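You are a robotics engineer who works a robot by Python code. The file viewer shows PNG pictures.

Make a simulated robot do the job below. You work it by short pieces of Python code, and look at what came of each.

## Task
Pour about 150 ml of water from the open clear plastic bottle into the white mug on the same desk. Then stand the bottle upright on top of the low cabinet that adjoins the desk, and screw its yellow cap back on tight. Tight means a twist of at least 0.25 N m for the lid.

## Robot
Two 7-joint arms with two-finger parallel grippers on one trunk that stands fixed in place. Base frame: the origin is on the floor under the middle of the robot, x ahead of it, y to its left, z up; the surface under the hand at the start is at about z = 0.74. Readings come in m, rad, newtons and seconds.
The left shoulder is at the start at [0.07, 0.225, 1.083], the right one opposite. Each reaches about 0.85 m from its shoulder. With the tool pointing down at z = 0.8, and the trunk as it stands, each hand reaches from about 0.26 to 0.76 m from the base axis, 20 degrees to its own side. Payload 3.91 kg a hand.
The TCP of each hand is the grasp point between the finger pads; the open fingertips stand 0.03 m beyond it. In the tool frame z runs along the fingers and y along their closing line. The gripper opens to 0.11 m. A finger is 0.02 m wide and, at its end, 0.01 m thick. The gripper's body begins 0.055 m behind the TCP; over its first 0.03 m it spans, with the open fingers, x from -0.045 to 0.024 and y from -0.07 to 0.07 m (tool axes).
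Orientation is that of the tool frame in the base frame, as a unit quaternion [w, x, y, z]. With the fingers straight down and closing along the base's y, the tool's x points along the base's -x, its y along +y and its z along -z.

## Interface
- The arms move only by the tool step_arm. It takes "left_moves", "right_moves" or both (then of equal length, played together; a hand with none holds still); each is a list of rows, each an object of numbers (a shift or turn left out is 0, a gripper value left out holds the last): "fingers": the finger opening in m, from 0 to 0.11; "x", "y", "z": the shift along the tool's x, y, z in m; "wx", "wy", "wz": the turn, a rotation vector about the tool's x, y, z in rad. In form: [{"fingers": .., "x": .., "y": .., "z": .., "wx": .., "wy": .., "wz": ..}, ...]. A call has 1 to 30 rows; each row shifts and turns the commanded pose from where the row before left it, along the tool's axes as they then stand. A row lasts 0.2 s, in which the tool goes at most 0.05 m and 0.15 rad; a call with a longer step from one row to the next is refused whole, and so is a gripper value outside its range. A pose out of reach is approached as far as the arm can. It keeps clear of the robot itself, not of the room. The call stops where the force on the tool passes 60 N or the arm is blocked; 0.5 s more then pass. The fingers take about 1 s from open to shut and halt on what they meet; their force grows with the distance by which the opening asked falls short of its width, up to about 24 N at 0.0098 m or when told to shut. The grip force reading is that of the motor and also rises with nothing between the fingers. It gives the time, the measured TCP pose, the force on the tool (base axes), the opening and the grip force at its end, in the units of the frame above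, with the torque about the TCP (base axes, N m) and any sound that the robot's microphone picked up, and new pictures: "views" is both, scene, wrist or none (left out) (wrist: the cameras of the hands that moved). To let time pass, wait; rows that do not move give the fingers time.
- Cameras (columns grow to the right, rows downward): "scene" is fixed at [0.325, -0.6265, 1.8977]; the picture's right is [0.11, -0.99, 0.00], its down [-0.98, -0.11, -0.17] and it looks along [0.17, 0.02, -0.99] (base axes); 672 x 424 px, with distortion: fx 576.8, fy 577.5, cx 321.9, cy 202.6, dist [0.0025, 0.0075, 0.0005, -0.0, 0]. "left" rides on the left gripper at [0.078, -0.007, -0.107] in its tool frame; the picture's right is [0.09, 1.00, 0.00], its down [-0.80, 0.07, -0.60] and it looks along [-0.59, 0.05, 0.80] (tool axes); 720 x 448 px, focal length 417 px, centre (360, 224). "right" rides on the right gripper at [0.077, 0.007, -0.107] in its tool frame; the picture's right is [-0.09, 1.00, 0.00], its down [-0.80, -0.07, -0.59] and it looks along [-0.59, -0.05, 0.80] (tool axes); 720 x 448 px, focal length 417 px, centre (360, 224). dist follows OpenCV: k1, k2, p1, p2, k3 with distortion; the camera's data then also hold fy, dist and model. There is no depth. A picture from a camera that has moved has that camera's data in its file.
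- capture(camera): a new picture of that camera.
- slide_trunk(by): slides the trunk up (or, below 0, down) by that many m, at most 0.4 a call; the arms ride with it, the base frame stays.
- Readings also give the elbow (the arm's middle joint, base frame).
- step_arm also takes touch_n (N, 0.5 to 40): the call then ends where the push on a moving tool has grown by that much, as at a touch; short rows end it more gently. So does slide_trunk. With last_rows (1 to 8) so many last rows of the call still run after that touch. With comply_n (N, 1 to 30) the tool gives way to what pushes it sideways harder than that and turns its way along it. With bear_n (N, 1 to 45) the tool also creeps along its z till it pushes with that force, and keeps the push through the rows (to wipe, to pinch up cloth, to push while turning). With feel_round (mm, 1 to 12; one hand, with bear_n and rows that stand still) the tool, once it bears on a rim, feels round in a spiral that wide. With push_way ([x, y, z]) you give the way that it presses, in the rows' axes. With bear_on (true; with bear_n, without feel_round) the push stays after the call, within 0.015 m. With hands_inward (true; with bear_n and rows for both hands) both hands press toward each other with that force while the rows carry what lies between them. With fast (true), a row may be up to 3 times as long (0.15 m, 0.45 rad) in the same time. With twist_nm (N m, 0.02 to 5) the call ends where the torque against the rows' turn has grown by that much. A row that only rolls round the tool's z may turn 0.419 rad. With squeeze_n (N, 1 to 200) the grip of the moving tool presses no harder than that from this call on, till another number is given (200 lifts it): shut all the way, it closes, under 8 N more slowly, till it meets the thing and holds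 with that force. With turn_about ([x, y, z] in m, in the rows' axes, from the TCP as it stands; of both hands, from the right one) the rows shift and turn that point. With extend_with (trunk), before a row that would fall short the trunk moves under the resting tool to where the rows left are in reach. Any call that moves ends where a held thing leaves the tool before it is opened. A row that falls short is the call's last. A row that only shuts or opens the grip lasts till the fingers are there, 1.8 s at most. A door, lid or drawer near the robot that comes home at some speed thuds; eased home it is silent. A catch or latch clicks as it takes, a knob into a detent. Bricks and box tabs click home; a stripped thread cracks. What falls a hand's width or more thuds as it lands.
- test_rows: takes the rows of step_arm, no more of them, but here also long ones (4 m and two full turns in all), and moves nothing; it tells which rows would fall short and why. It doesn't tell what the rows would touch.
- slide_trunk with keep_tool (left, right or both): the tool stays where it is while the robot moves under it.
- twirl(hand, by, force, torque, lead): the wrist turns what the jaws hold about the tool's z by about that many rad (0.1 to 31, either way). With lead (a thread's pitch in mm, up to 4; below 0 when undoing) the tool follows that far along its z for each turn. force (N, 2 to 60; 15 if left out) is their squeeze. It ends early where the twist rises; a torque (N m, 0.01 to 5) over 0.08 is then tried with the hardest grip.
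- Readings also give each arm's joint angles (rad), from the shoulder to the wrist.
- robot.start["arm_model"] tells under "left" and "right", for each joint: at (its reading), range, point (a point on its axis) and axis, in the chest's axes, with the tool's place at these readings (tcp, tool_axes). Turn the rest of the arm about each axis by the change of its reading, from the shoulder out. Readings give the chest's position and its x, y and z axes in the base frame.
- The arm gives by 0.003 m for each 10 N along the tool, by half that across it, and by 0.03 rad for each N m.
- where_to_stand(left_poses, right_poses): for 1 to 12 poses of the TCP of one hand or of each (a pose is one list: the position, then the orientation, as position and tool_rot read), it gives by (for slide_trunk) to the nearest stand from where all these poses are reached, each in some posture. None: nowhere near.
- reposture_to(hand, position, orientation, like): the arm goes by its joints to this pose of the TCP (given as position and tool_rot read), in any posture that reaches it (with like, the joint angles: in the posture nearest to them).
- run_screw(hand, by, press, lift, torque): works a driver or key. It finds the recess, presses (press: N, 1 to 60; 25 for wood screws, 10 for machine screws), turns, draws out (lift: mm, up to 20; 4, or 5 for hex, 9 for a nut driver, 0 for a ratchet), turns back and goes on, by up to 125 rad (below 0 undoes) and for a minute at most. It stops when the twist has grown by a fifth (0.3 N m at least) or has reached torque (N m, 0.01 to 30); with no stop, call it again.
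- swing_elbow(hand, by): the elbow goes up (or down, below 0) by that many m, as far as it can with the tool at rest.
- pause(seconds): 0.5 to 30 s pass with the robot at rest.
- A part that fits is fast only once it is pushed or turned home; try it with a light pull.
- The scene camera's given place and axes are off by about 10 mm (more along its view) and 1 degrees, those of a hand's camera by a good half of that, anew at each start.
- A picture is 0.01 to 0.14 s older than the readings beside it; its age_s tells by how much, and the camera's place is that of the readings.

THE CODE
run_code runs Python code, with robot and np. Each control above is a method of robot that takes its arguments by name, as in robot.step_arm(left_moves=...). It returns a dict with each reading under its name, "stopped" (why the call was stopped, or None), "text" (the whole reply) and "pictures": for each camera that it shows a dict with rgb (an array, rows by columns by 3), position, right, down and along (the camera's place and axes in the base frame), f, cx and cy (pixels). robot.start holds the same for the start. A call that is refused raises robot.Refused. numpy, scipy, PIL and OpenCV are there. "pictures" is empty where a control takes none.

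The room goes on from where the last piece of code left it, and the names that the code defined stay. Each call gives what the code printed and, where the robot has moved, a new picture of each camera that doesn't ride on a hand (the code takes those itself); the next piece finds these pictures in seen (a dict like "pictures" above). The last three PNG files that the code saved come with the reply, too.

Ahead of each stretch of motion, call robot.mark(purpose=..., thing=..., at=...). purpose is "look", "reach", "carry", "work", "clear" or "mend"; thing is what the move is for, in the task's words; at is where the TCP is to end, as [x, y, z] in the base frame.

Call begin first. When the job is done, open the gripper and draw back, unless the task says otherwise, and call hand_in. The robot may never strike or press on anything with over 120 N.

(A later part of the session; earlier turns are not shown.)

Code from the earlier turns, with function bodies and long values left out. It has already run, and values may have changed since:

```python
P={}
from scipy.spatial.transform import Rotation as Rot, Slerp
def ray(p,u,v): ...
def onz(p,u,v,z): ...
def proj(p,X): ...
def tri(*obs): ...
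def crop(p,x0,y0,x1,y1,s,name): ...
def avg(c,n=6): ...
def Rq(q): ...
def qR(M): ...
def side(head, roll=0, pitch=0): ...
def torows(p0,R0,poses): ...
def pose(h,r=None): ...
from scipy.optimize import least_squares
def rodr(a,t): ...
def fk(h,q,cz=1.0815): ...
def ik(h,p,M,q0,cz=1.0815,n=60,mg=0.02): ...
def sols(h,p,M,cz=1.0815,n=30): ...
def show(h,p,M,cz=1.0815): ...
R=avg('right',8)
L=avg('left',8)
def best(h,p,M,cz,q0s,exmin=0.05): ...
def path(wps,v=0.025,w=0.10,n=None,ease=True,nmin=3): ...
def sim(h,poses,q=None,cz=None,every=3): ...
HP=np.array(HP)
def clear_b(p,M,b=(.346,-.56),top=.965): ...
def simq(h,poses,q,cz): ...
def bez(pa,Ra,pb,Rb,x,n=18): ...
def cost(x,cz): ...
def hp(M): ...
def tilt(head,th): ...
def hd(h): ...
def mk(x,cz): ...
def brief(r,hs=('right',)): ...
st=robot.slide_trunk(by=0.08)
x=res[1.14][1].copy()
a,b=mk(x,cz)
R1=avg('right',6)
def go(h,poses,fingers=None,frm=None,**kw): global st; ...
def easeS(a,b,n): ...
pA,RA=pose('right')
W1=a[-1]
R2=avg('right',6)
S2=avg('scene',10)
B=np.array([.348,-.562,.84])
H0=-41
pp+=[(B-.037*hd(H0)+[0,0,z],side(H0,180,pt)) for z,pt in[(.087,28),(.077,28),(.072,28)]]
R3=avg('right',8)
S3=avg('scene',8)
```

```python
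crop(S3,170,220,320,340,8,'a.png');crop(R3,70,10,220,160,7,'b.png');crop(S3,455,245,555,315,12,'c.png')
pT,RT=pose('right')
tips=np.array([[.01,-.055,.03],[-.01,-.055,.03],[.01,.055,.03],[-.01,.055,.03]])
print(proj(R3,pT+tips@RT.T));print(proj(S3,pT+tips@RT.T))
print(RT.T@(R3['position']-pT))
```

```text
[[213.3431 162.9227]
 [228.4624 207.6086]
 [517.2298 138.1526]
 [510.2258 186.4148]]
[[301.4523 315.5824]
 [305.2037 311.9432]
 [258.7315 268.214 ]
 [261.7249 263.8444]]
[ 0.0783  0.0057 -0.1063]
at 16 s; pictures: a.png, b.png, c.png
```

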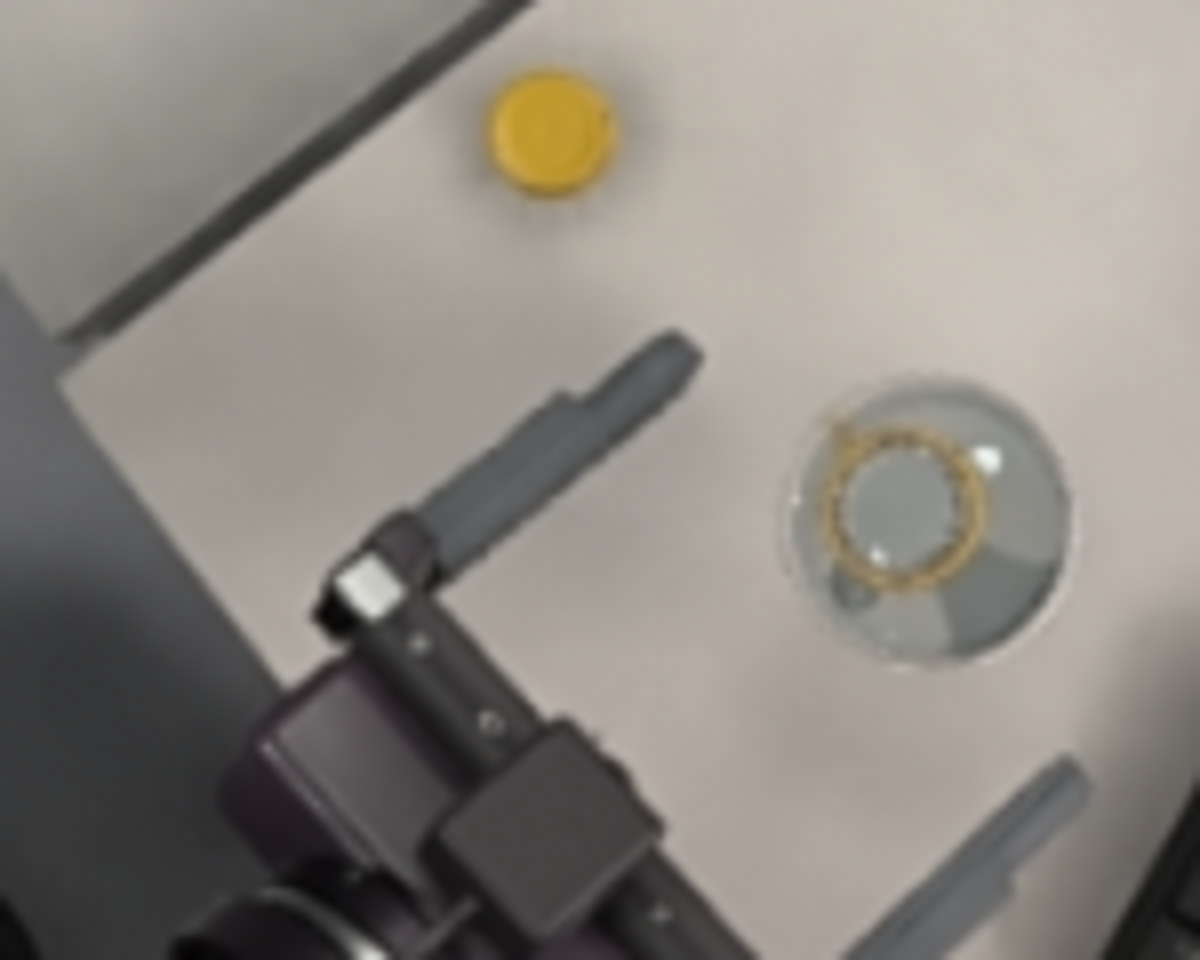

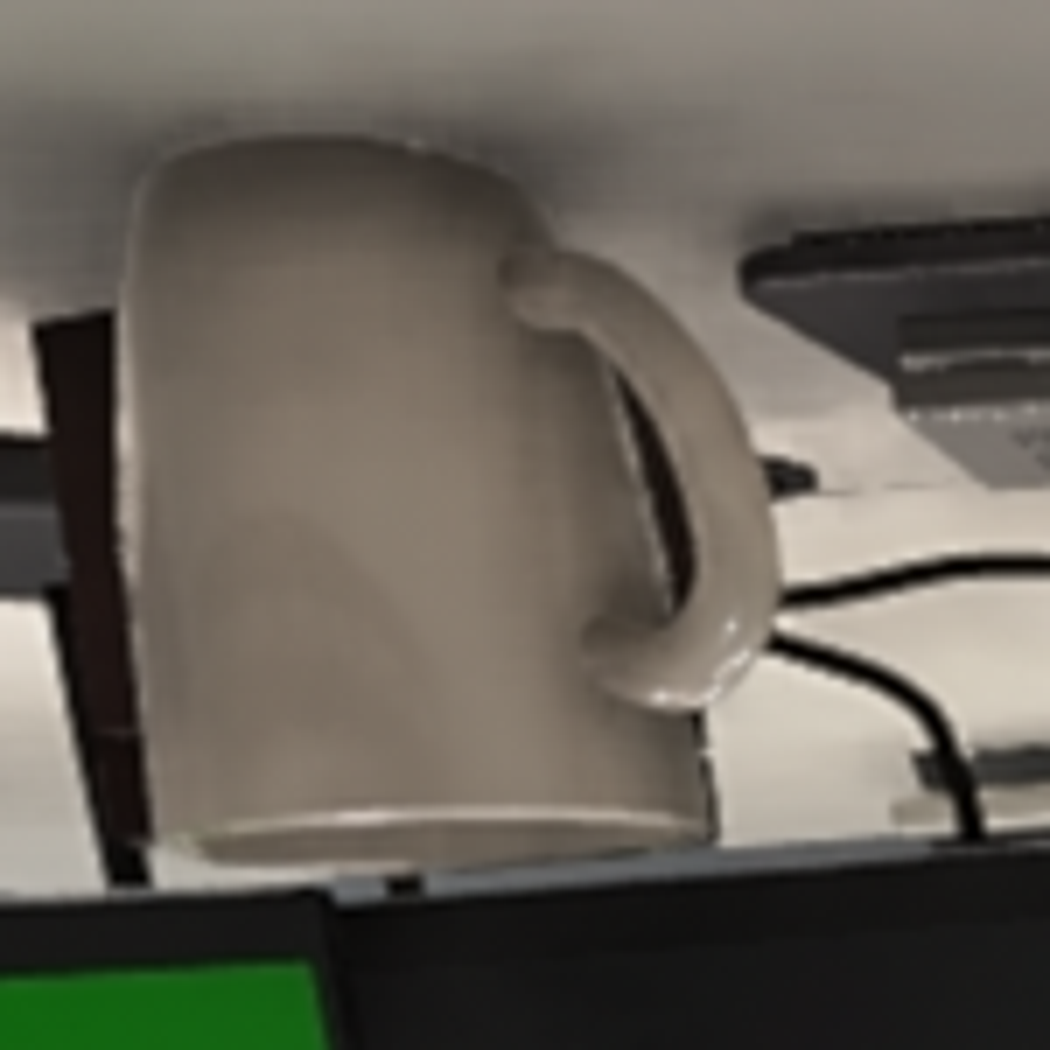

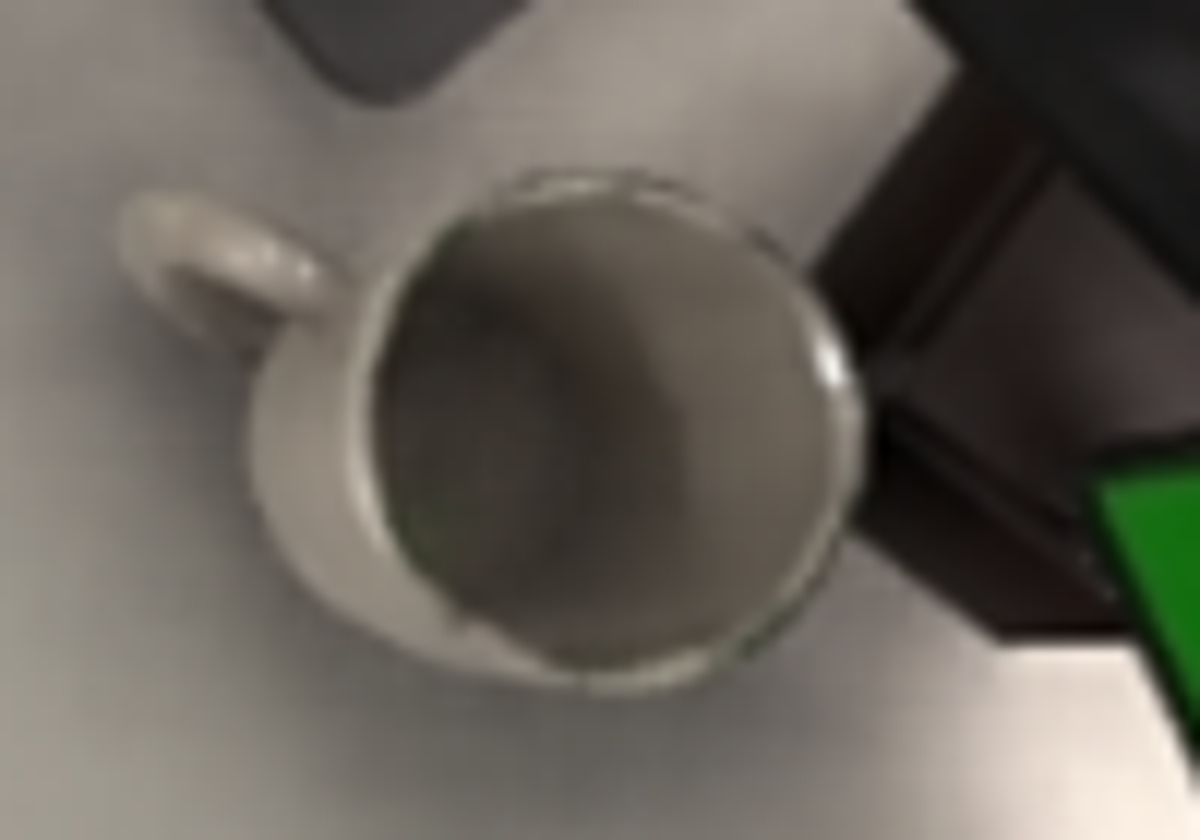

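```python
def corr(p,x):
    A=np.c_[p['right'],p['down'],p['along']];q=dict(p);q['position']=np.array(p['position'])+A@x[:3]
    A=A@Rot.from_rotvec(x[3:6]).as_matrix();q['right'],q['down'],q['along']=A.T;return q
V=dict(S=('s',S3),R=('r',R),R1=('r',R1),R2=('r',R2),R3=('r',R3),L=('l',L))
OBS=dict(cap=[('R',414.6,100.3),('R1',407,78),('S',238.2,236.5)],
 mouth=[('R',254.7,88),('R1',277.5,53),('R2',339.5,49.5),('S',282.3,283.8)],
 ring=[('R',259,81),('R3',372.2,275),('S',283,283.8)],
 cab=[('S',50.5,97),('R',718,233),('R1',684.5,204),('L',381.3,175)],
 desk=[('R',532,11),('R1',507,5),('S',177.3,267.5)],
 gb=[('S',546.6,285.3),('R2',125.5,10),('R3',114.5,147.5)],
 gt=[('S',657.5,268),('R2',64,243.5)],
 c1=[('S',574.7,309.5),('R2',65.5,38),('R3',78,194)],
 c2=[('S',646.5,306.5),('R2',24,190)],
 mug=[('S',505.6,281.2),('R3',132,129.5)],
 spot=[('S',483,120.5),('R2',319.5,234.5)],
 hdd=[('S',478,225),('R1',35,146),('R3',198,69)],
 hook=[('S',378,136),('R2',427,203),('R3',444,222)])
def toolcam(p,r,h):
    t,M=pose(h,r);q=dict(p);q['position']=M.T@(p['position']-t)
    for k in('right','down','along'):q[k]=M.T@p[k]
    return q
TR=toolcam(P['right'],robot.start,'right');TL=toolcam(P['left'],robot.start,'left');print(TR['position'],TL['position'])
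FIX=[('r',TR,tips,np.array([(197,162.5),(213.5,206),(520,136),(513,184)]),2.),('l',TL,tips,np.array([(208,146),(214.5,189),(503.5,168),(490,207)]),2.),
     ('s',S3,pT+tips[[1,3]]@RT.T,np.array([(303.9,314.2),(258,264.5)]),1.)]
def ba():
    names=list(OBS);X0=np.array([tri(*[(V[v][1],u,w) for v,u,w in OBS[n]])[0] for n in names])
    def f(z):
        C=dict(s=z[:6],r=z[6:12],l=z[12:18]);X=z[18:].reshape(-1,3)
        o=[z[:3]/.008,z[3:6]/.012,z[6:9]/.004,z[9:12]/.007,z[12:15]/.004,z[15:18]/.007]
        cam={v:corr(p,C[k]) for v,(k,p) in V.items()}
        for n,Xi in zip(names,X):
            for v,u,w in OBS[n]:
                d=np.linalg.norm(Xi-cam[v]['position']);sg=.6 if V[v][0]=='s' else np.hypot(1,.0006*417/d)
                o.append((proj(cam[v],Xi)[0]-[u,w])/sg)
        for k,p,Xf,uv,sg in FIX:o.append(((proj(corr(p,C[k]),Xf)-uv)/sg).ravel())
        return np.concatenate(o)
    s=least_squares(f,np.r_[np.zeros(18),X0.ravel()],loss='soft_l1',x_scale=.01);z=s.x
    print('res',s.fun.round(1));C=dict(s=z[:6],r=z[6:12],l=z[12:18]);print(C)
    return C,dict(zip(names,z[18:].reshape(-1,3)))
CAL,PT=ba()
for k,v in PT.items():print(k,v)
Sc=corr(S3,CAL['s']);R3c=corr(R3,CAL['r'])
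print('mug d',np.linalg.norm(onz(Sc,484,281,PT['mug'][2])-onz(Sc,527.3,281,PT['mug'][2])),'inner',np.linalg.norm(onz(Sc,486.3,281,PT['mug'][2])-onz(Sc,525,281,PT['mug'][2])))
def sil(p,u,v,c):
    o,d=ray(p,u,v);t=((c[:2]-o[:2])@d[:2])/(d[:2]@d[:2]);X=o+t*d;return round(float(np.linalg.norm(X[:2]-c[:2])),4),round(float(X[2]),4)
for l,r_ in [((262.5,5),(442,5)),((266,42),(443,28)),((270.5,62),(442,50)),((276,77),(438,64)),((273,92),(443.5,78)),((277.5,119),(443,108)),((311,185),(422,180)),((341,250),(402.5,245)),((333,277),(411.5,272))]:
    print(sil(R3c,*l,PT['ring']),sil(R3c,*r_,PT['ring']))
print('mug prof',[sil(R3c,u,v,PT['mug']) for u,v in[(92,130),(88.5,90),(87,55),(90.5,36),(172.5,128),(163.5,90),(149,45),(143,36)]])
```

```text
[ 0.0775  0.006  -0.1067] [ 0.0791 -0.0065 -0.106 ]
res [-0.3 -0.6  0.6 -0.4  0.6  0.5  0.7  0.1  2.1  1.3 -1.2 -0.   0.1  0.2 -0.9  0.4  0.4  0.4  0.5  0.1 -0.2 -0.   0.3  0.1 -0.3  0.3 -1.8 -0.8  0.7
  0.  -1.  -0.1 -1.   0.2  0.4 -0.3 -0.7  0.5 -0.1  0.1  0.5  0.  -1.1  0.4  0.2 -0.3  0.1  1.1 -0.2 -4.4 -0.1 -0.2 -0.2 -0.9 -1.2  0.5 -0.2 -0.7
 -0.1 -0.5 -0.8 -0.2 -0.1 -0.3 -1.   0.3  0.2 -0.7  0.   0.1  0.1  0.  -0.1 -0.3 -0.3  0.1  0.4  0.5  1.3  0.3  8.1 27.2  2.6 -0.5  2.7  0.4  0.6
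  0.6  0.1  0.3  0.9 -0.2  0.6 -0.8  0.8  1.2 -0.4 -0.7 -0.6  1.1  0.  -1.2  0.   0.7  0.2 -0.5 -0.3  1.8 -1.2 -1.7  0.7 -0. ]
{'s': array([-0.0023, -0.0049,  0.0045, -0.005 ,  0.0077,  0.0056]), 'r': array([ 0.0027,  0.0003,  0.0083,  0.0094, -0.0085, -0.0001]), 'l': array([ 0.0006,  0.0009, -0.0037,  0.0029,  0.0027,  0.0025])}
cap [ 0.4374 -0.4533  0.7506]
mouth [ 0.3498 -0.5625  0.9512]
ring [ 0.3496 -0.5632  0.9388]
cab [0.7052 0.0031 0.6839]
desk [ 0.365  -0.3386  0.7389]
gb [ 0.3987 -1.0298  0.848 ]
gt [ 0.4174 -1.0635  1.1332]
c1 [ 0.359  -1.0584  0.901 ]
c2 [ 0.3679 -1.0791  1.0805]
mug [ 0.3987 -0.9602  0.8354]
spot [ 0.6304 -0.852   1.0287]
hdd [ 0.4754 -0.9333  0.7688]
hook [ 0.6084 -0.6964  0.9616]
mug d 0.07902338905724553 inner 0.0706284948602425
(0.032, 0.837) (0.0321, 0.8423)
(0.0321, 0.8494) (0.0321, 0.85)
(0.0313, 0.8563) (0.0313, 0.8573)
(0.0299, 0.8615) (0.0297, 0.8618)
(0.0315, 0.8667) (0.0314, 0.8669)
(0.0309, 0.8763) (0.0306, 0.8773)
(0.021, 0.9013) (0.0215, 0.9028)
(0.0118, 0.9277) (0.0125, 0.9276)
(0.0159, 0.9382) (0.0153, 0.9386)
mug prof [(0.0373, 0.8349), (0.0345, 0.7935), (0.0307, 0.7578), (0.0248, 0.7383), (0.0418, 0.8353), (0.038, 0.7928), (0.0297, 0.7443), (0.025, 0.735)]
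at 16 s; pictures: none, as the robot has not moved
```

```python
del OBS['hdd'];OBS['cab']=[o for o in OBS['cab']]
CAL,PT=ba();print(PT)
B=np.array([*(PT['mouth'][:2]+PT['ring'][:2])/2,.83])
Mg=side(H0,180,18);G=B-.003*hd(H0)
pp=path([pose('right'),(B-.028*hd(H0)+[0,0,.025],side(H0,180,20)),(G,Mg)],v=.014)
print([round(clear_b(p,M,B[:2],.951)[0],3) for p,M in pp],clear_b(G,Mg)[1])
t=robot.test_rows(right_moves=torows(*pose('right'),pp))['text'];print(t)
if t.startswith('every'):
    robot.mark(purpose='reach',thing='clear plastic bottle',at=G.tolist())
    go('right',pp)
    R4=avg('right',6);crop(R4,0,0,720,448,2,'a.png')
```

```text
res [ 0.1 -0.1  1.6 -0.2  0.3  0.7  0.8  0.1  2.1  1.6 -1.5 -0.   0.2  0.2 -0.9  0.5  0.3  0.3  0.7  0.1  0.1  0.1  0.8  0.2 -0.1  0.3 -1.4 -0.6  0.3
 -0.  -0.7 -0.2 -0.6  0.2  0.3 -0.2 -0.5  0.5 -0.2  0.1  0.4 -0.  -1.1  0.5  0.1 -0.3 -0.1  1.2  0.  -4.1 -0.  -0.1 -0.1 -0.4 -0.8 -0.   0.2 -0.2
 -0.1 -0.5 -0.9 -0.2  0.   0.1 -0.5 -0.1  0.7 -0.2  0.   0.2  0.3  0.1  0.   0.1  0.1 -0.   0.3  0.4  1.   0.3  0.5  0.4  0.1 -0.1  0.9  0.1  0.6
 -0.8  0.8  1.2 -0.6 -0.8 -0.7  1.   0.  -1.2  0.   0.7  0.2 -0.5 -0.3  1.8 -0.6 -1.6  0.8 -0.2]
{'s': array([ 0.0009, -0.0012,  0.0131, -0.0028,  0.0036,  0.0085]), 'r': array([ 0.0031,  0.0005,  0.0082,  0.0109, -0.0106, -0.    ]), 'l': array([ 0.0007,  0.001 , -0.0037,  0.0037,  0.002 ,  0.0024])}
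{'cap': array([ 0.437 , -0.4535,  0.7503]), 'mouth': array([ 0.3496, -0.5625,  0.9513]), 'ring': array([ 0.3494, -0.563 ,  0.9388]), 'cab': array([0.7058, 0.0028, 0.6819]), 'desk': array([ 0.3657, -0.3373,  0.7336]), 'gb': array([ 0.3966, -1.0244,  0.8484]), 'gt': array([ 0.4148, -1.0582,  1.1317]), 'c1': array([ 0.3572, -1.0526,  0.9009]), 'c2': array([ 0.3659, -1.0732,  1.0794]), 'mug': array([ 0.3968, -0.9557,  0.8352]), 'spot': array([ 0.6264, -0.8496,  1.0282]), 'hook': array([ 0.6056, -0.6954,  0.9612])}
[np.float64(0.022), np.float64(0.021), np.float64(0.02), np.float64(0.02), np.float64(0.021), np.float64(0.021), np.float64(0.021), np.float64(0.012), np.float64(0.007)] 0.7642509628361046
every row is in reach
t 17.9 stopped None chest [0.0019, -0.002, 1.1632]
right [0.3482, -0.5575, 0.8308] [-41.  18.   0.] F [-0.2, -0.6, 0.0] None M [0.03, -0.04, -0.01] gap 0.1102 0.1 q [0.103, 1.637, -1.433, 1.991, 1.23, -0.859, 1.401] el [0.0738, -0.5267, 1.1617]
{"right joints allow a turn about the tool's z of": [1.571, -4.363]}
err [0.001  0.0033 0.0008] [ 0.07 -0.03 -0.34]
at 18 s; pictures: scene, a.png
```

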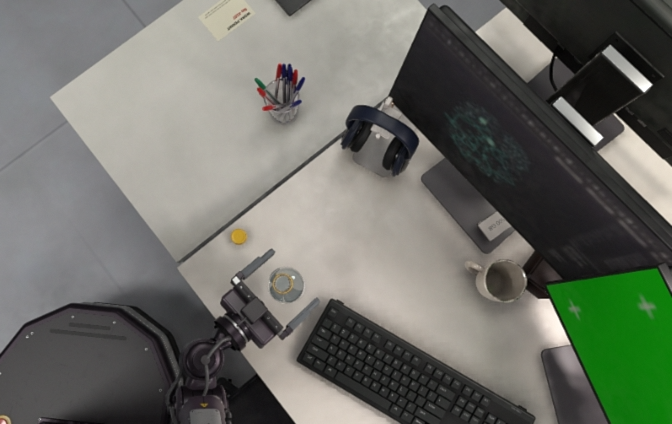

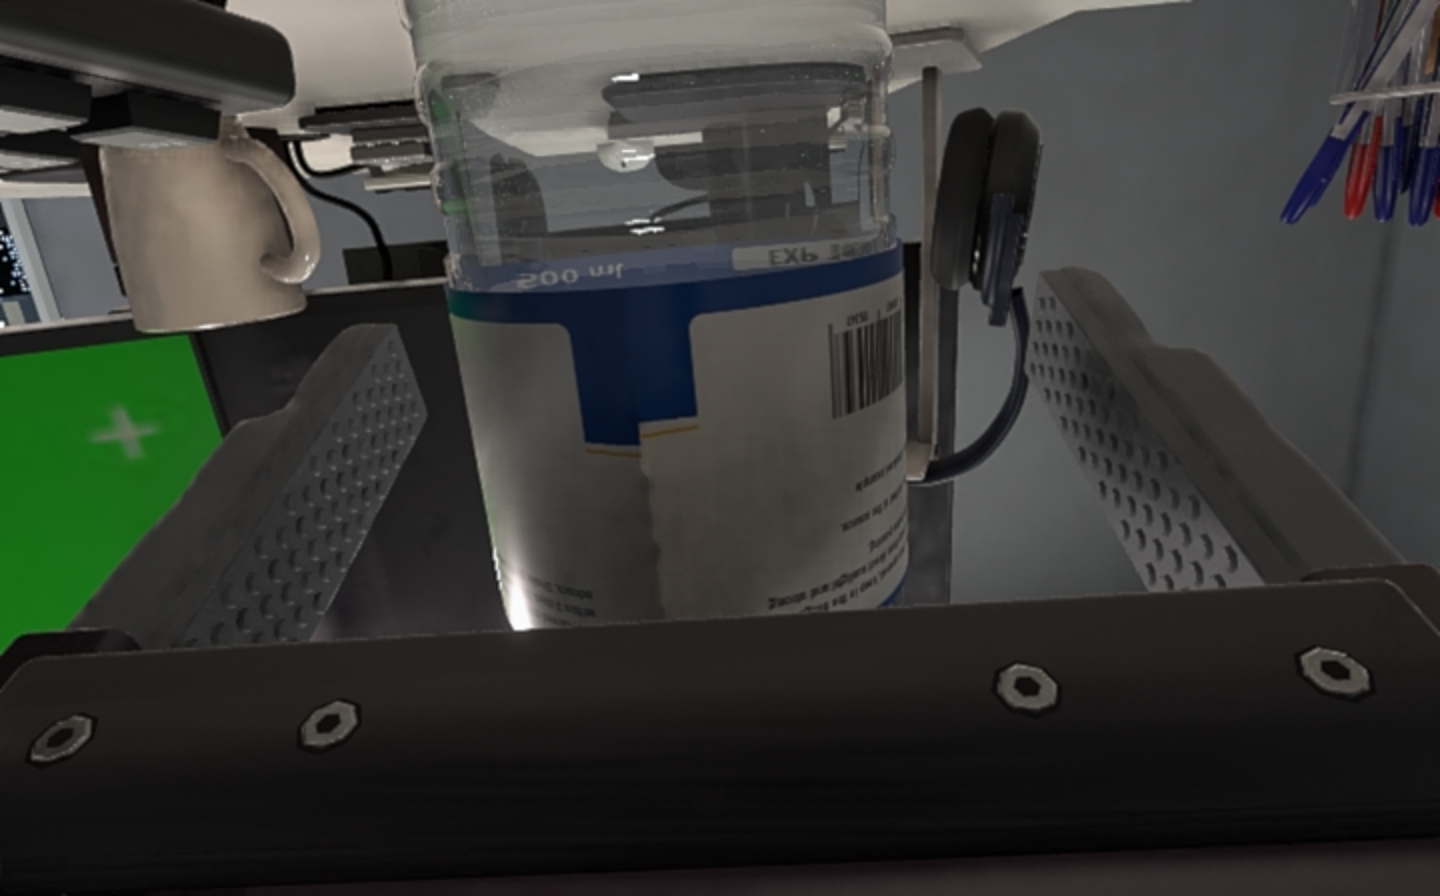

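```python
def axisfit(p,pts,c0,r=None):
    def f(z):
        o=[]
        for u,v in pts:
            a,d=ray(p,u,v);d2=d[:2]/np.linalg.norm(d[:2]);w=z[:2]-a[:2];o.append(abs(w[0]*d2[1]-w[1]*d2[0])-r)
        return o
    s=least_squares(f,c0[:2],x_scale=.01);return s.x,np.abs(s.fun).max()
R4c=corr(R4,CAL['r']);c,e=axisfit(R4c,[(224,148),(240,240),(451.5,125),(454,270)],B,.032)
pT,RT=pose('right');off=RT.T@(np.r_[c,pT[2]]-pT);print(c,e,off,RT.T@(R4['position']-pT))
tg=np.r_[(c+B[:2])/2,.83]-.003*hd(H0);print(tg-pT)
assert np.linalg.norm(tg-pT)<.008
rows=torows(pT,RT,[((pT+tg)/2,RT),(tg,Mg)]);rows[0]['fingers']=.095;rows[1]['fingers']=.08
st=robot.step_arm(right_moves=rows+[dict(fingers=0.0),{},{}],squeeze_n=16);brief(st)
R5=avg('right',6);S5=avg('scene',6);crop(R5,0,0,720,448,2,'a.png');crop(S5,200,230,340,350,7,'b.png');stG=st
```

```text
[ 0.3497 -0.5625] 0.0001663577957050008 [-0.0014 -0.0027  0.0042] [ 0.0784  0.0066 -0.1065]
[-0.0009 -0.0031 -0.0008]
t 20.7 stopped None chest [0.0029, -0.0031, 1.1627]
right [0.3474, -0.5612, 0.8296] [-41.  18.   0.] F [0.1, -0.6, 0.4] [0.2, -0.34, 0.28] M [0.03, 0.0, 0.0] gap 0.0618 13.6 q [0.099, 1.655, -1.436, 1.986, 1.208, -0.841, 1.438] el [0.0746, -0.5282, 1.167]
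{"right joints allow a turn about the tool's z of": [1.571, -4.363]}
at 21 s; pictures: scene, a.png, b.png
```

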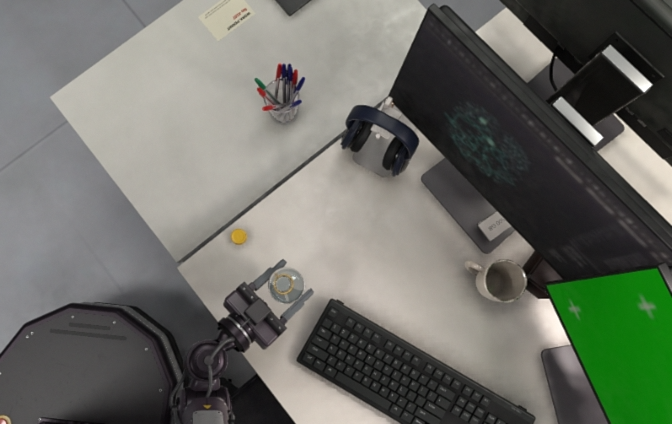

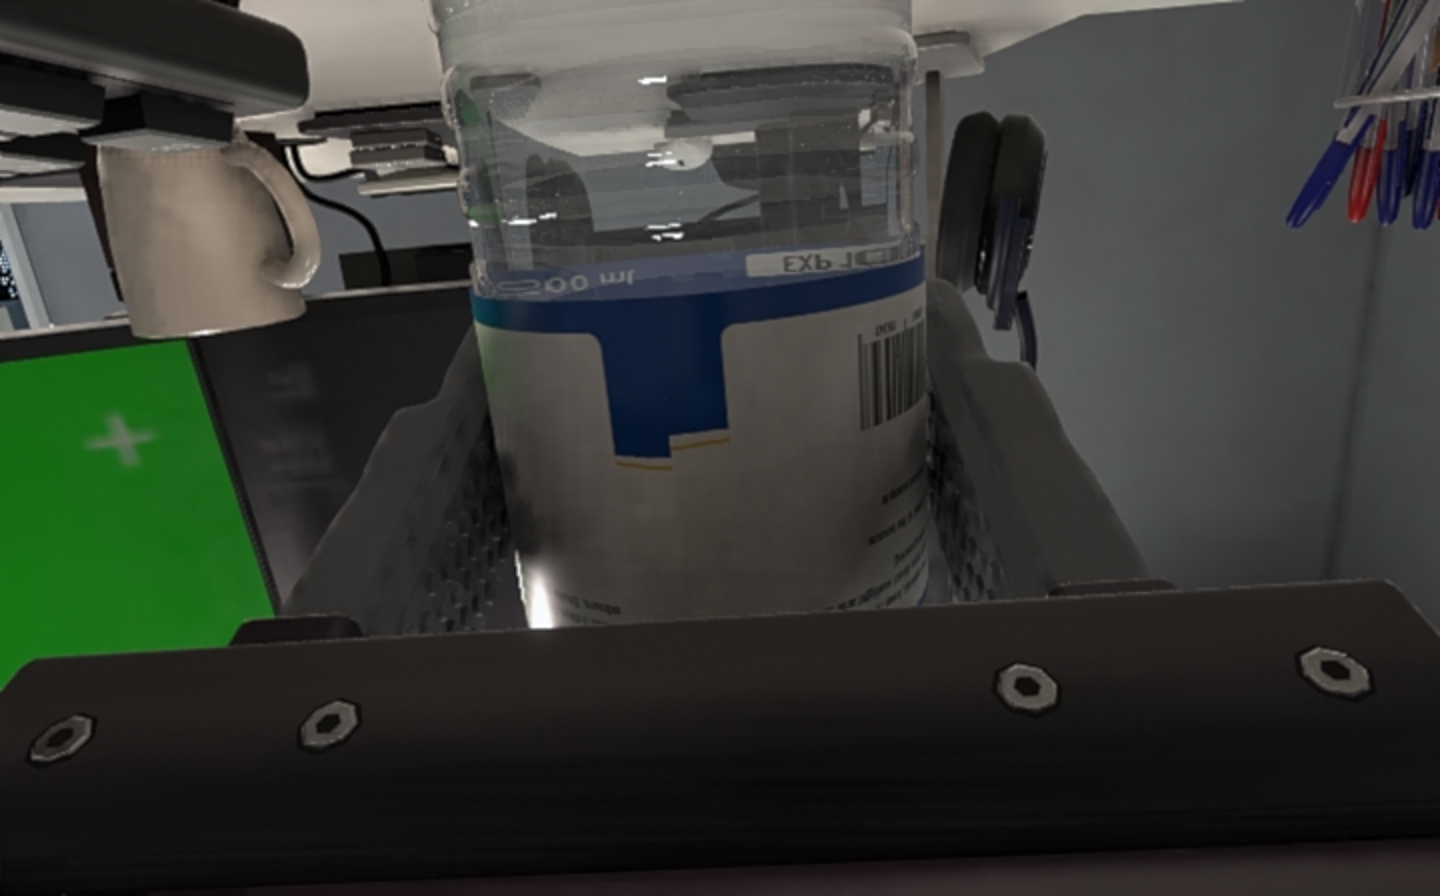

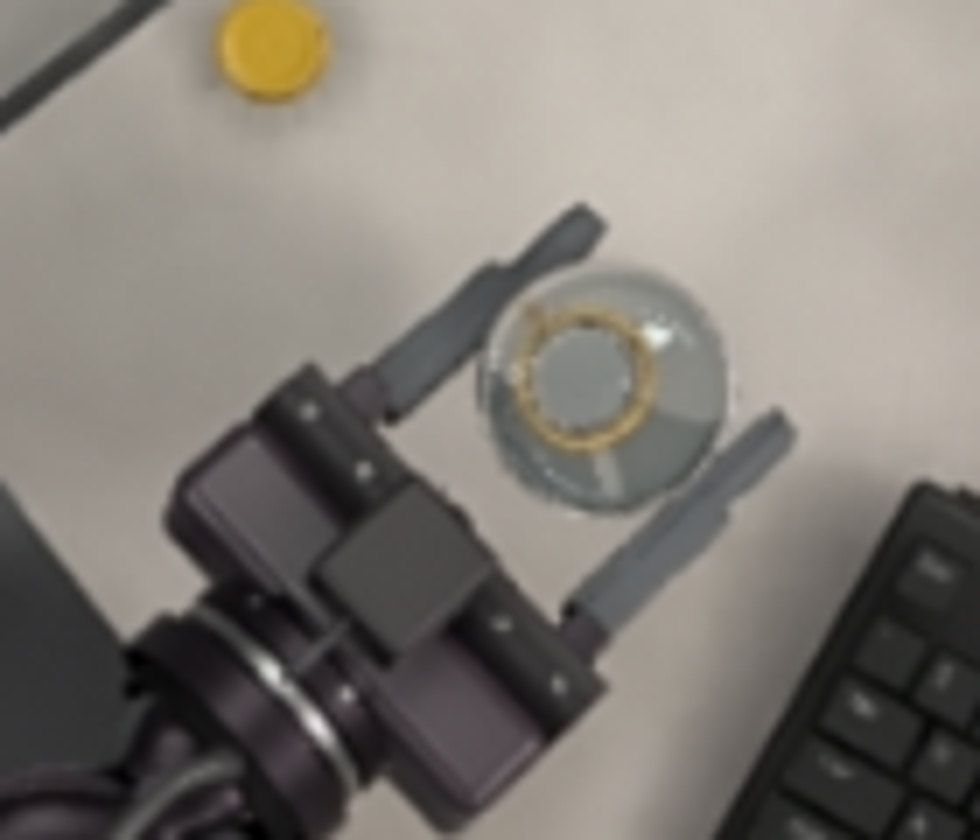

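```python
pG,RG=pose('right');MUG=np.array([.399,-.958,.835]);ZD=.737
mouthT=RG.T@(np.array([*B[:2],.9513])-pG);upT=RG.T@np.array([0,0,1.]);print(mouthT,upT)
zs=np.array([.740,.747,.855,.8617,.867,.877,.9277,.9513]);rs=np.array([.024,.031,.031,.0292,.031,.0303,.0112,.0108])
gz=np.arange(.7405,.9513,.001);gx=np.arange(-.032,.032,.00025)+.000125;ZZ,XX=np.meshgrid(gz,gx);WW=2*np.sqrt(np.maximum(np.interp(ZZ,zs,rs)**2-XX**2,0))*.001*.00025*1e6
def vmax(th):
    t=np.radians(th);return WW[(ZZ-.9513)*np.cos(t)-(XX-.0108)*np.sin(t)<0].sum()
print('full',WW.sum(),[(t,round(vmax(t))) for t in range(64,101,3)])
def Rz(a): return Rot.from_euler('z',a,degrees=True).as_matrix()
def pourpose(th,H,D,dl=None,dz=None):
    d=hd(D);ax=np.cross([0,0,1],d);T=Rot.from_rotvec(ax*np.radians(th)).as_matrix();M=T@Rz(H-H0)@RG
    dl=np.interp(th,[0,30,50,62,70,95],[-.085,-.06,-.035,-.018,-.012,-.012]) if dl is None else dl
    dz=np.interp(th,[0,30,50,62,70,80,95],[.17,.125,.072,.045,.033,.025,.018]) if dz is None else dz
    lip=MUG+dl*d+[0,0,dz];mouth=lip-T@d*.0125
    return mouth-M@mouthT,M
BP=np.array([[r*np.cos(a),r*np.sin(a),z] for z,r in [(z,np.interp(z,zs,rs)+.001) for z in np.arange(.737,.952,.004)]+[(.935,.0165),(.941,.0158)] for a in np.arange(0,6.28,.2)])
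BPT=(BP+[*B[:2],0]-pG)@RG
def clr(p,M):
    X=np.r_[p+BPT@M.T,p+HP@M.T];r=np.hypot(*(X[:,:2]-MUG[:2]).T)
    dm=np.hypot(np.maximum(r-.04,0),np.maximum(X[:,2]-MUG[2],0)).min()
    dh=np.linalg.norm(X-[.425,-.895,.81],axis=1).min()-.02
    g=((X[:,:2]-[.397,-1.02])@np.array([-.462,.887])).min();m1=((X[:,:2]-[.7318,-.7156])@np.array([-.739,.674])).min()
    return np.round([dm,dh,g,m1,X[:,2].min()],3)
qg=np.array(st['right_joint angles']);cz=st['chest position'][2]
def carry(H,D): return path([(pG,RG),(pG+[0,-.004,.055],RG),([.335,-.72,.895],Rz((H-H0)*.5)@RG),pourpose(0,H,D)],v=.018)
for H,D in [(-90,0),(-85,-15),(-90,-20),(-85,-25),(-90,-30),(-80,-30)]:
    pp=carry(H,D)+[pourpose(t,H,D) for t in range(5,96,5)]
    Q,E,bad=simq('right',pp,qg,cz);print(H,D,bad,Q[-1].round(2),'min',Q.min(0).round(2),'max',Q.max(0).round(2),E.min(0))
for t in [0,15,30,40,50,62,70,80,90,95]:print(t,pourpose(t,-88,-22)[0],clr(*pourpose(t,-88,-22)))
```

```text
[-0.1163  0.0003 -0.0358] [-0.9492  0.0011 -0.3146]
full 488.7599931358554 [(64, 473), (67, 465), (70, 453), (73, 436), (76, 409), (79, 368), (82, 309), (85, 242), (88, 173), (91, 109), (94, 53), (97, 18), (100, 5)]
-90 0 11 [ 0.58  1.19 -1.2   0.44 -0.05 -1.06  0.6 ] min [ 0.1   0.87 -1.47  0.03 -0.37 -1.06  0.59] max [ 0.79  1.93 -0.97  2.13  1.18 -0.61  2.49] [ 0.0375 -0.5261  1.0199]
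-85 -15 4 [ 0.93  0.97 -0.86  0.04  0.03 -1.09  0.01] min [ 0.1   0.97 -1.43  0.03 -0.65 -1.09  0.01] max [ 0.93  1.93 -0.71  2.13  1.18 -0.64  2.47] [ 0.0397 -0.5262  1.0571]
-90 -20 6 [ 1.    0.94 -0.93  0.03 -0.13 -1.14  0.18] min [ 0.1   0.94 -1.43  0.03 -0.73 -1.16  0.11] max [ 1.    1.93 -0.65  2.13  1.18 -0.72  2.51] [ 0.0374 -0.5261  1.0543]
-85 -25 5 [ 1.14  0.94 -0.89  0.03  0.02 -1.25 -0.08] min [ 0.1   0.94 -1.43  0.03 -0.81 -1.25 -0.08] max [ 1.14  1.93 -0.48  2.13  1.18 -0.65  2.48] [ 0.0397 -0.5261  1.067 ]
-90 -30 6 [ 1.15  0.98 -0.87  0.06  0.01 -1.39 -0.03] min [ 0.1   0.93 -1.43  0.03 -0.88 -1.39 -0.04] max [ 1.15  1.93 -0.44  2.13  1.18 -0.72  2.52] [ 0.0374 -0.5262  1.0636]
-80 -30 5 [ 1.4   0.91 -0.82  0.03  0.13 -1.2  -0.29] min [ 0.1   0.91 -1.43  0.03 -0.9  -1.55 -0.29] max [ 1.4   1.94 -0.14  2.13  1.18 -0.54  2.45] [ 0.0421 -0.5261  1.0672]
0 [ 0.3083 -0.9189  0.8833] [0.026 0.061 0.072 0.104 0.791]
15 [ 0.2911 -0.9119  0.8685] [0.011 0.057 0.088 0.124 0.772]
30 [ 0.2768 -0.9061  0.8615] [0.026 0.067 0.097 0.14  0.768]
40 [ 0.2735 -0.9048  0.8491] [0.037 0.062 0.088 0.128 0.761]
50 [ 0.2728 -0.9045  0.8393] [0.04  0.048 0.079 0.116 0.76 ]
62 [ 0.2775 -0.9065  0.835 ] [0.022 0.038 0.065 0.1   0.761]
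70 [ 0.2783 -0.9068  0.8393] [0.015 0.039 0.06  0.094 0.763]
80 [ 0.2754 -0.9056  0.8524] [0.016 0.047 0.059 0.093 0.776]
90 [ 0.2759 -0.9058  0.8691] [0.016 0.053 0.057 0.092 0.792]
95 [ 0.2774 -0.9064  0.8773] [0.015 0.055 0.056 0.091 0.801]
at 21 s; pictures: none, as the robot has not moved
```

```python
def pourpose(th,H=-85,D=-5):
    d=hd(D);ax=np.cross([0,0,1],d)
    def ex(th):
        T=Rot.from_rotvec(ax*np.radians(th)).as_matrix();M=T@Rz(H-H0)@RG
        lip=MUG-.012*d+[0,0,np.interp(th,[60,70,80,95],[.075,.048,.025,.018])]
        return lip-T@d*.0125-M@mouthT,M
    p,M=ex(th)
    if th<60:
        p6=ex(60)[0];s=1-th/60;p=p6+s*np.array([.012,0,.02])+s**1.5*np.array([.015,.12,0])
    return p,M
for t in [0,15,30,40,50,60,70,80,90,95]:print(t,pourpose(t)[0],clr(*pourpose(t)))
def carry(): return path([(pG,RG),(pG+[0,-.008,.045],RG),([.337,-.68,.887],Rz(-18)@RG),pourpose(0)],v=.018)
Q,E,bad=simq('right',carry(),qg,cz);print(bad,Q[-1].round(2),E.min(0));qa=Q[-1]
C=np.array([.56,-.27,.775])
for c2 in [1.10,1.06,1.02]:
    q=qa
    for c_ in np.linspace(cz,c2,8):q,ok=ik('right',*pourpose(0),q,c_)
    Q,E,bad=simq('right',[pourpose(t) for t in range(5,96,5)],q,c2);print(c2,bad,Q[-1].round(2),'min',Q.min(0).round(2),'max',Q.max(0).round(2),E.min(0))
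    pp=[pourpose(t) for t in range(90,-1,-5)]+path([pourpose(0),([.41,-.66,.885],Rz(-45-H0)@RG),([.5,-.48,.885],Rz(-10-H0)@RG),(C+[0,0,.08],Rz(25-H0)@RG),(C,Rz(25-H0)@RG)])
    Q,E,bad=simq('right',pp,Q[-1],c2);print('  back',bad,Q[-1].round(2),'min',Q.min(0).round(2),'max',Q.max(0).round(2),E.min(0),E[-1])
```

```text
0 [ 0.3027 -0.8247  0.8806] [0.082 0.069 0.161 0.173 0.788]
15 [ 0.2945 -0.8667  0.8756] [0.041 0.052 0.129 0.153 0.779]
30 [ 0.287  -0.9023  0.8706] [0.019 0.06  0.105 0.14  0.778]
40 [ 0.2826 -0.9216  0.8672] [0.022 0.064 0.084 0.12  0.78 ]
50 [ 0.2787 -0.9365  0.8639] [0.032 0.052 0.066 0.102 0.785]
60 [ 0.2757 -0.9447  0.8606] [0.027 0.048 0.055 0.09  0.788]
70 [ 0.2689 -0.9441  0.8537] [0.027 0.05  0.054 0.089 0.778]
80 [ 0.2656 -0.9438  0.8518] [0.016 0.058 0.053 0.088 0.776]
90 [ 0.266  -0.9438  0.8685] [0.016 0.063 0.052 0.087 0.794]
95 [ 0.2676 -0.944   0.8767] [0.015 0.061 0.051 0.086 0.802]
0 [ 0.66  1.72 -1.42  1.43 -0.35 -0.97  2.63] [ 0.0404 -0.526   1.175 ]
1.1 0 [ 0.95  1.27 -1.36  0.47 -0.49 -1.04  0.71] min [ 0.69  1.27 -1.36  0.47 -0.6  -1.04  0.71] max [ 0.95  1.82 -1.15  1.47 -0.49 -0.82  2.53] [ 0.0367 -0.5261  1.0403]
  back 0 [ 0.32  1.23 -0.96  1.82  0.2  -0.04  1.11] min [ 0.3   1.23 -1.32  0.49 -0.6  -1.01  0.8 ] max [ 0.91  2.   -0.88  2.1   0.48 -0.04  2.64] [ 0.027  -0.526   0.9966] [ 0.1168 -0.5036  0.9966]
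1.06 0 [ 0.88  1.39 -1.17  0.64 -0.47 -1.13  0.59] min [ 0.69  1.39 -1.26  0.64 -0.67 -1.13  0.59] max [ 0.88  1.88 -1.02  1.51 -0.47 -0.83  2.51] [ 0.0226 -0.526   1.0205]
  back 0 [ 0.34  1.31 -0.91  1.91  0.15 -0.09  1.17] min [ 0.34  1.31 -1.24  0.65 -0.67 -1.1   0.69] max [ 0.84  2.09 -0.82  2.16  0.36 -0.09  2.62] [ 0.0095 -0.526   0.9796] [ 0.1116 -0.5119  0.9796]
1.02 0 [ 0.79  1.46 -0.97  0.74 -0.45 -1.18  0.48] min [ 0.67  1.46 -1.19  0.74 -0.74 -1.18  0.48] max [ 0.81  1.93 -0.88  1.54 -0.45 -0.82  2.48] [ 0.0104 -0.5259  0.9956]
  back 0 [ 0.41  1.4  -0.91  1.99  0.1  -0.12  1.26] min [ 0.41  1.4  -1.19  0.75 -0.75 -1.15  0.6 ] max [ 0.78  2.16 -0.8   2.21  0.19 -0.12  2.6 ] [-0.0111 -0.5259  0.9649] [ 0.1079 -0.5184  0.9649]
at 21 s; pictures: none, as the robot has not moved
```

```python
Sc=corr(S3,CAL['s']);print('esc key',tri((Sc,337.5,307.5),(R4c,108,71)))
def pourpose(th,H=-86,D=-10):
    d=hd(D);ax=np.cross([0,0,1],d)
    def ex(th):
        T=Rot.from_rotvec(ax*np.radians(th)).as_matrix();M=T@Rz(H-H0)@RG
        lip=MUG-.013*d+[0,0,np.interp(th,[60,70,80,86,95],[.080,.054,.031,.024,.02])]
        return lip-T@d*.0125-M@mouthT,M
    p,M=ex(th)
    if th<60:
        p6=ex(60)[0];s=1-th/60;p=p6+s*np.array([.012,0,.025])+s**1.5*np.array([.015,.11,0])
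    return p,M
for t in [0,15,30,40,50,60,70,80,90,95]:print(t,pourpose(t)[0],clr(*pourpose(t)))
pp=path([(pG,RG),(pG+[0,-.004,.05],RG),([.338,-.67,.897],Rz(-16)@RG),pourpose(0)],v=.014)
t=robot.test_rows(right_moves=torows(pG,RG,pp))['text'];print(len(pp),t)
if t.startswith('every'):
    robot.mark(purpose='carry',thing='clear plastic bottle',at=pourpose(0)[0].tolist())
    go('right',pp)
    if not st['stopped']:
        st=robot.slide_trunk(by=-.09,keep_tool='right');brief(st)
        st=robot.pause(seconds=3);brief(st)
    R6=avg('right',6);S6=avg('scene',8);crop(R6,0,0,720,448,2,'a.png');crop(S6,360,230,560,380,6,'b.png')
```

```text
esc key (array([ 0.3216, -0.6594,  0.7772]), [0.0019, 0.0019])
0 [ 0.3033 -0.8239  0.8907] [0.085 0.075 0.161 0.173 0.798]
15 [ 0.295  -0.8624  0.8845] [0.048 0.057 0.132 0.155 0.788]
30 [ 0.2876 -0.895   0.8782] [0.023 0.063 0.11  0.144 0.785]
40 [ 0.2832 -0.9127  0.874 ] [0.025 0.066 0.087 0.122 0.786]
50 [ 0.2793 -0.9264  0.8699] [0.034 0.057 0.069 0.104 0.791]
60 [ 0.2763 -0.9339  0.8657] [0.033 0.049 0.057 0.092 0.792]
70 [ 0.2695 -0.9327  0.8599] [0.032 0.051 0.056 0.092 0.784]
80 [ 0.2663 -0.9321  0.858 ] [0.022 0.055 0.055 0.091 0.782]
90 [ 0.2668 -0.9322  0.8706] [0.018 0.062 0.054 0.089 0.795]
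95 [ 0.2684 -0.9325  0.8789] [0.017 0.062 0.053 0.088 0.804]
25 every row is in reach
t 26.1 stopped None chest [0.003, -0.0031, 1.1626]
right [0.3018, -0.8267, 0.8916] [-86.  18.   1.] F [0.2, 0.7, -3.2] None M [-0.01, 0.02, -0.05] gap 0.0618 13.4 q [0.73, 1.754, -1.436, 1.468, -0.386, -0.986, 2.639] el [0.0474, -0.5277, 1.1898]
{"right joints allow a turn about the tool's z of": [0.349, -6.283]}
err [-0.0015 -0.0028  0.0009] [-0.18 -0.57 -0.08]
t 28.1 stopped None chest [0.003, -0.0035, 1.073]
right [0.302, -0.8267, 0.8907] [-86.  18.   1.] F [0.3, 0.1, -3.3] None M [0.01, 0.0, -0.02] gap 0.0618 13.5 q [0.808, 1.915, -1.288, 1.59, -0.586, -0.949, 2.611] el [0.0159, -0.5172, 1.1343]
t 31.1 stopped None chest [0.003, -0.0036, 1.0729]
right [0.3014, -0.8263, 0.8909] [-85.  18.   1.] F [-0.2, 0.0, -3.0] [0.04, -0.04, -3.14] M [0.01, 0.03, 0.02] gap 0.0618 12.8 q [0.808, 1.913, -1.288, 1.59, -0.586, -0.949, 2.611] el [0.0159, -0.5172, 1.1343]
at 31 s; pictures: scene, a.png, b.png
```

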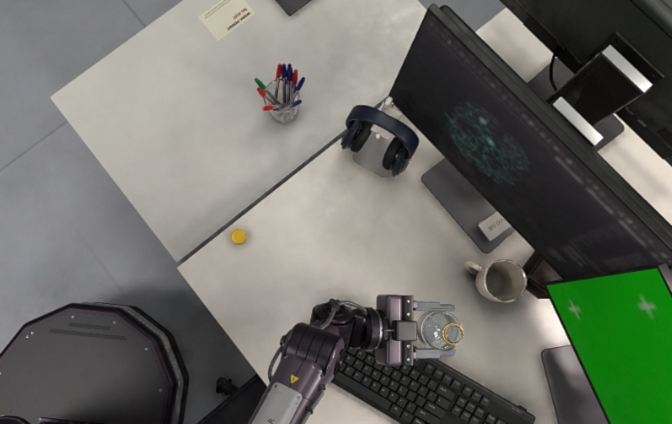

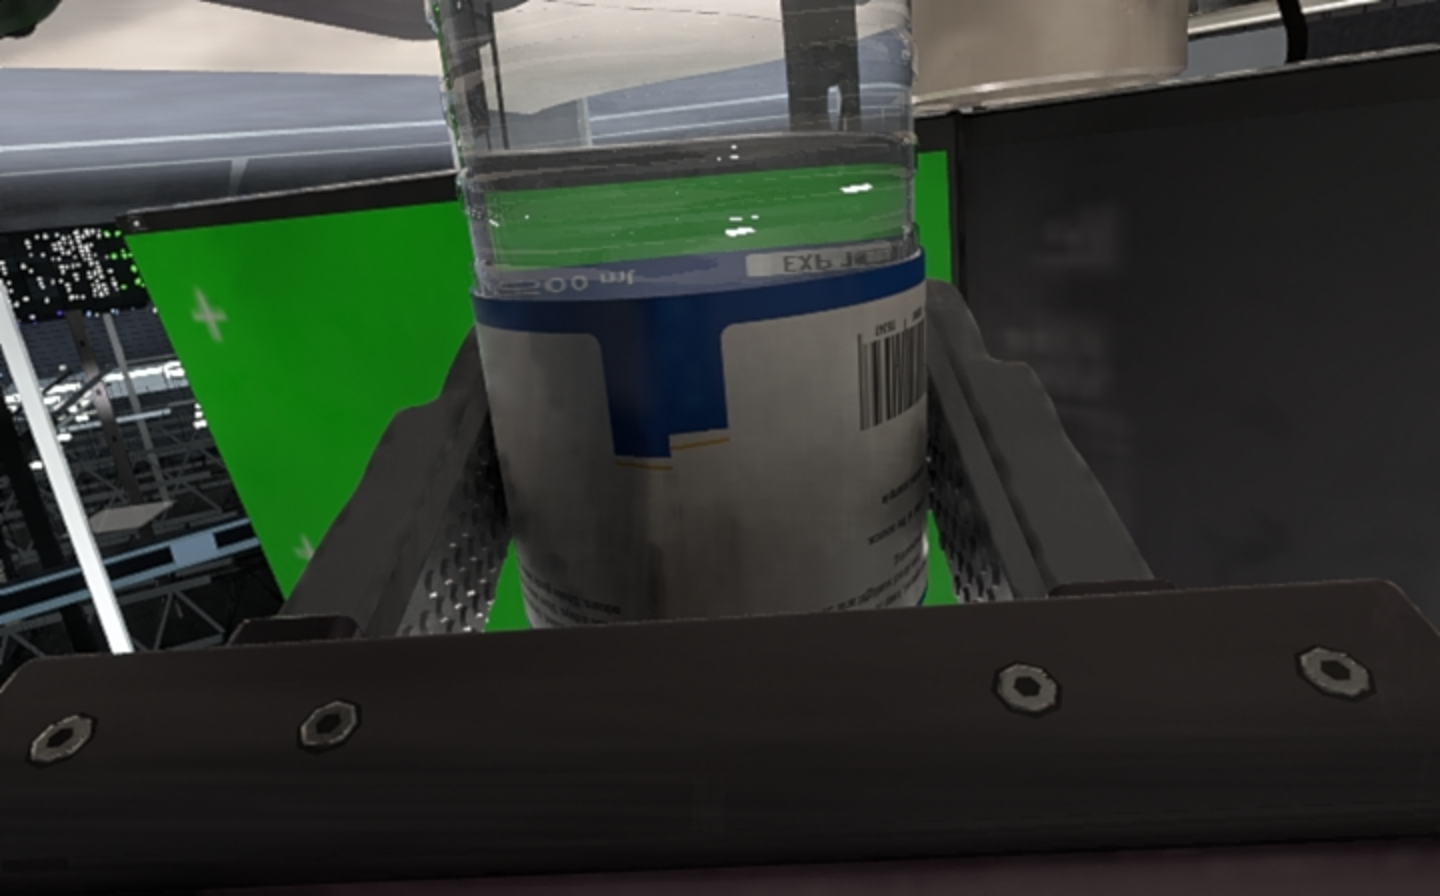

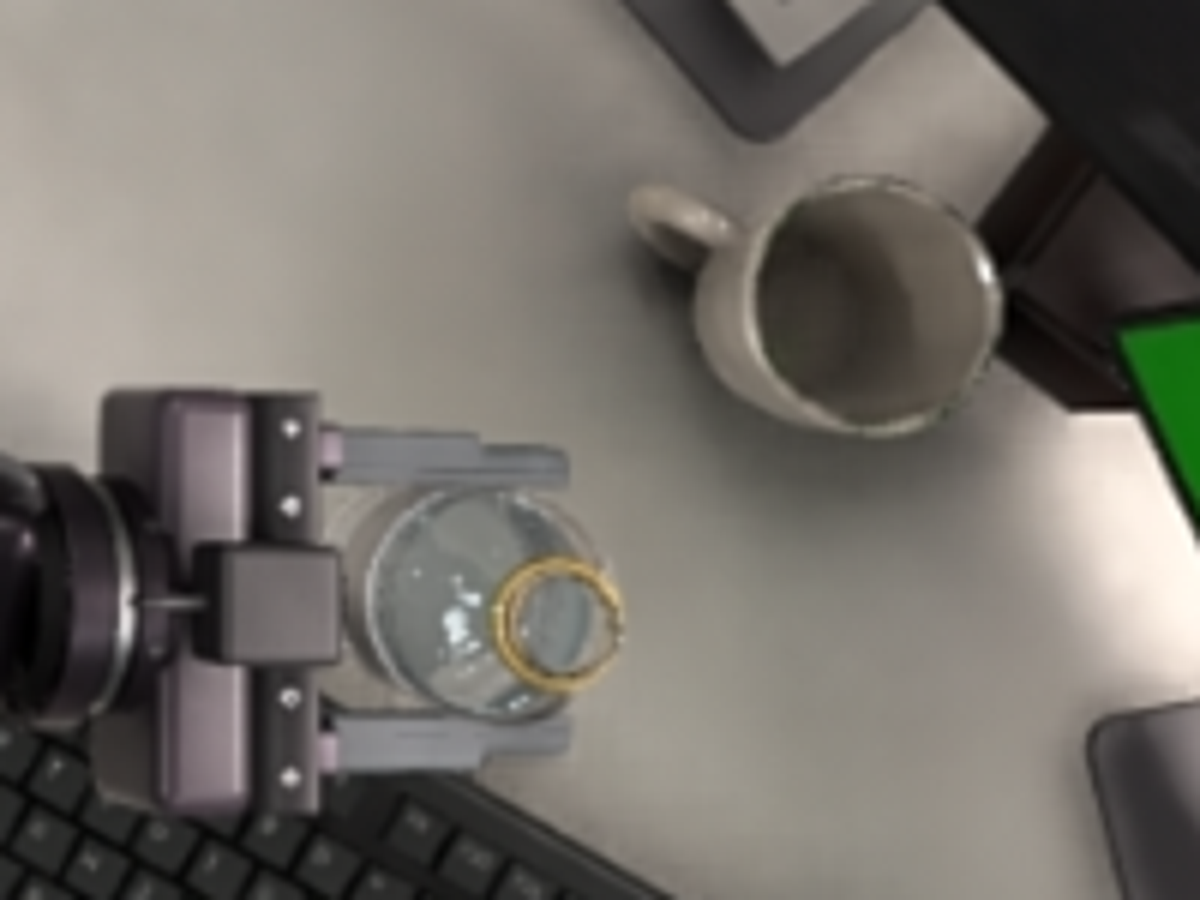

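```python
pT,RT=pose('right');print(proj(Sc,pT+RT@(mouthT-.0125*upT)),'obs 453.2 334.2')
R6c=corr(R6,CAL['r']);print(sil(R6c,592.5,36,MUG),proj(Sc,MUG),'obs 505.6 281.2')
print(sil(R4c,67,163,MUG),sil(R4c,152.5,152,MUG))
def pourpose(th,H=-86,D=-10):
    d=hd(D);ax=np.cross([0,0,1],d)
    def ex(th):
        T=Rot.from_rotvec(ax*np.radians(th)).as_matrix();M=T@Rz(H-H0)@RG
        lip=MUG-.013*d+[0,0,np.interp(th,[60,70,80,86,95],[.088,.060,.035,.026,.02])]
        return lip-T@d*.0125-M@mouthT,M
    p,M=ex(th)
    if th<60:
        p6=ex(60)[0];s=1-th/60;p=p6+s*np.array([.012,0,0])+s**1.5*np.array([.015,.108,0])+[0,0,np.interp(th,[0,15,30,45,60],[.018,.022,.019,.01,0])]
    return p,M
def tiltnow():
    u=pose('right')[1]@upT;return np.degrees(np.arccos(u[2]))
MUG=np.array([.3975,-.957,.835])
pp=[pourpose(t) for t in easeS(0,68,20)]
print(np.min([clr(*a) for a in pp],0))
t=robot.test_rows(right_moves=torows(pT,RT,pp+[pourpose(t) for t in(75,80,85,90,95)]))['text'];print(t)
if t.startswith('every') and np.linalg.norm(proj(Sc,pT+RT@(mouthT-.0125*upT))-[453.2,334.2])<4:
    robot.mark(purpose='work',thing='pour water into the white mug',at=pourpose(88)[0].tolist())
    go('right',pp+[pp[-1]]*6);print(tiltnow())
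    R7=avg('right',4);S7=avg('scene',6);crop(R7,0,0,720,448,2,'a.png');crop(S7,400,240,580,410,6,'b.png')
```

```text
[[452.5874 333.3164]] obs 453.2 334.2
(0.0391, 0.8372) [[506.9009 280.1683]] obs 505.6 281.2
(0.0391, 0.8352) (0.0382, 0.8359)
[0.024 0.054 0.058 0.094 0.792]
every row is in reach
t 37.1 stopped None chest [0.0033, -0.004, 1.0729]
right [0.2698, -0.9319, 0.868] [-113.   20.  -64.] F [0.2, 0.5, -3.8] [0.0, -0.08, -3.21] M [-0.02, -0.07, -0.01] gap 0.0617 13.5 q [0.805, 1.454, -0.995, 0.733, -0.721, -1.031, 1.168] el [0.1127, -0.5224, 1.0458]
{"right joints allow a turn about the tool's z of": [1.92, -4.363]}
err [ 0.0007 -0.      0.0006] [-0.01  0.21 -0.19]
68.20218569280757
at 37 s; pictures: scene, a.png, b.png
```

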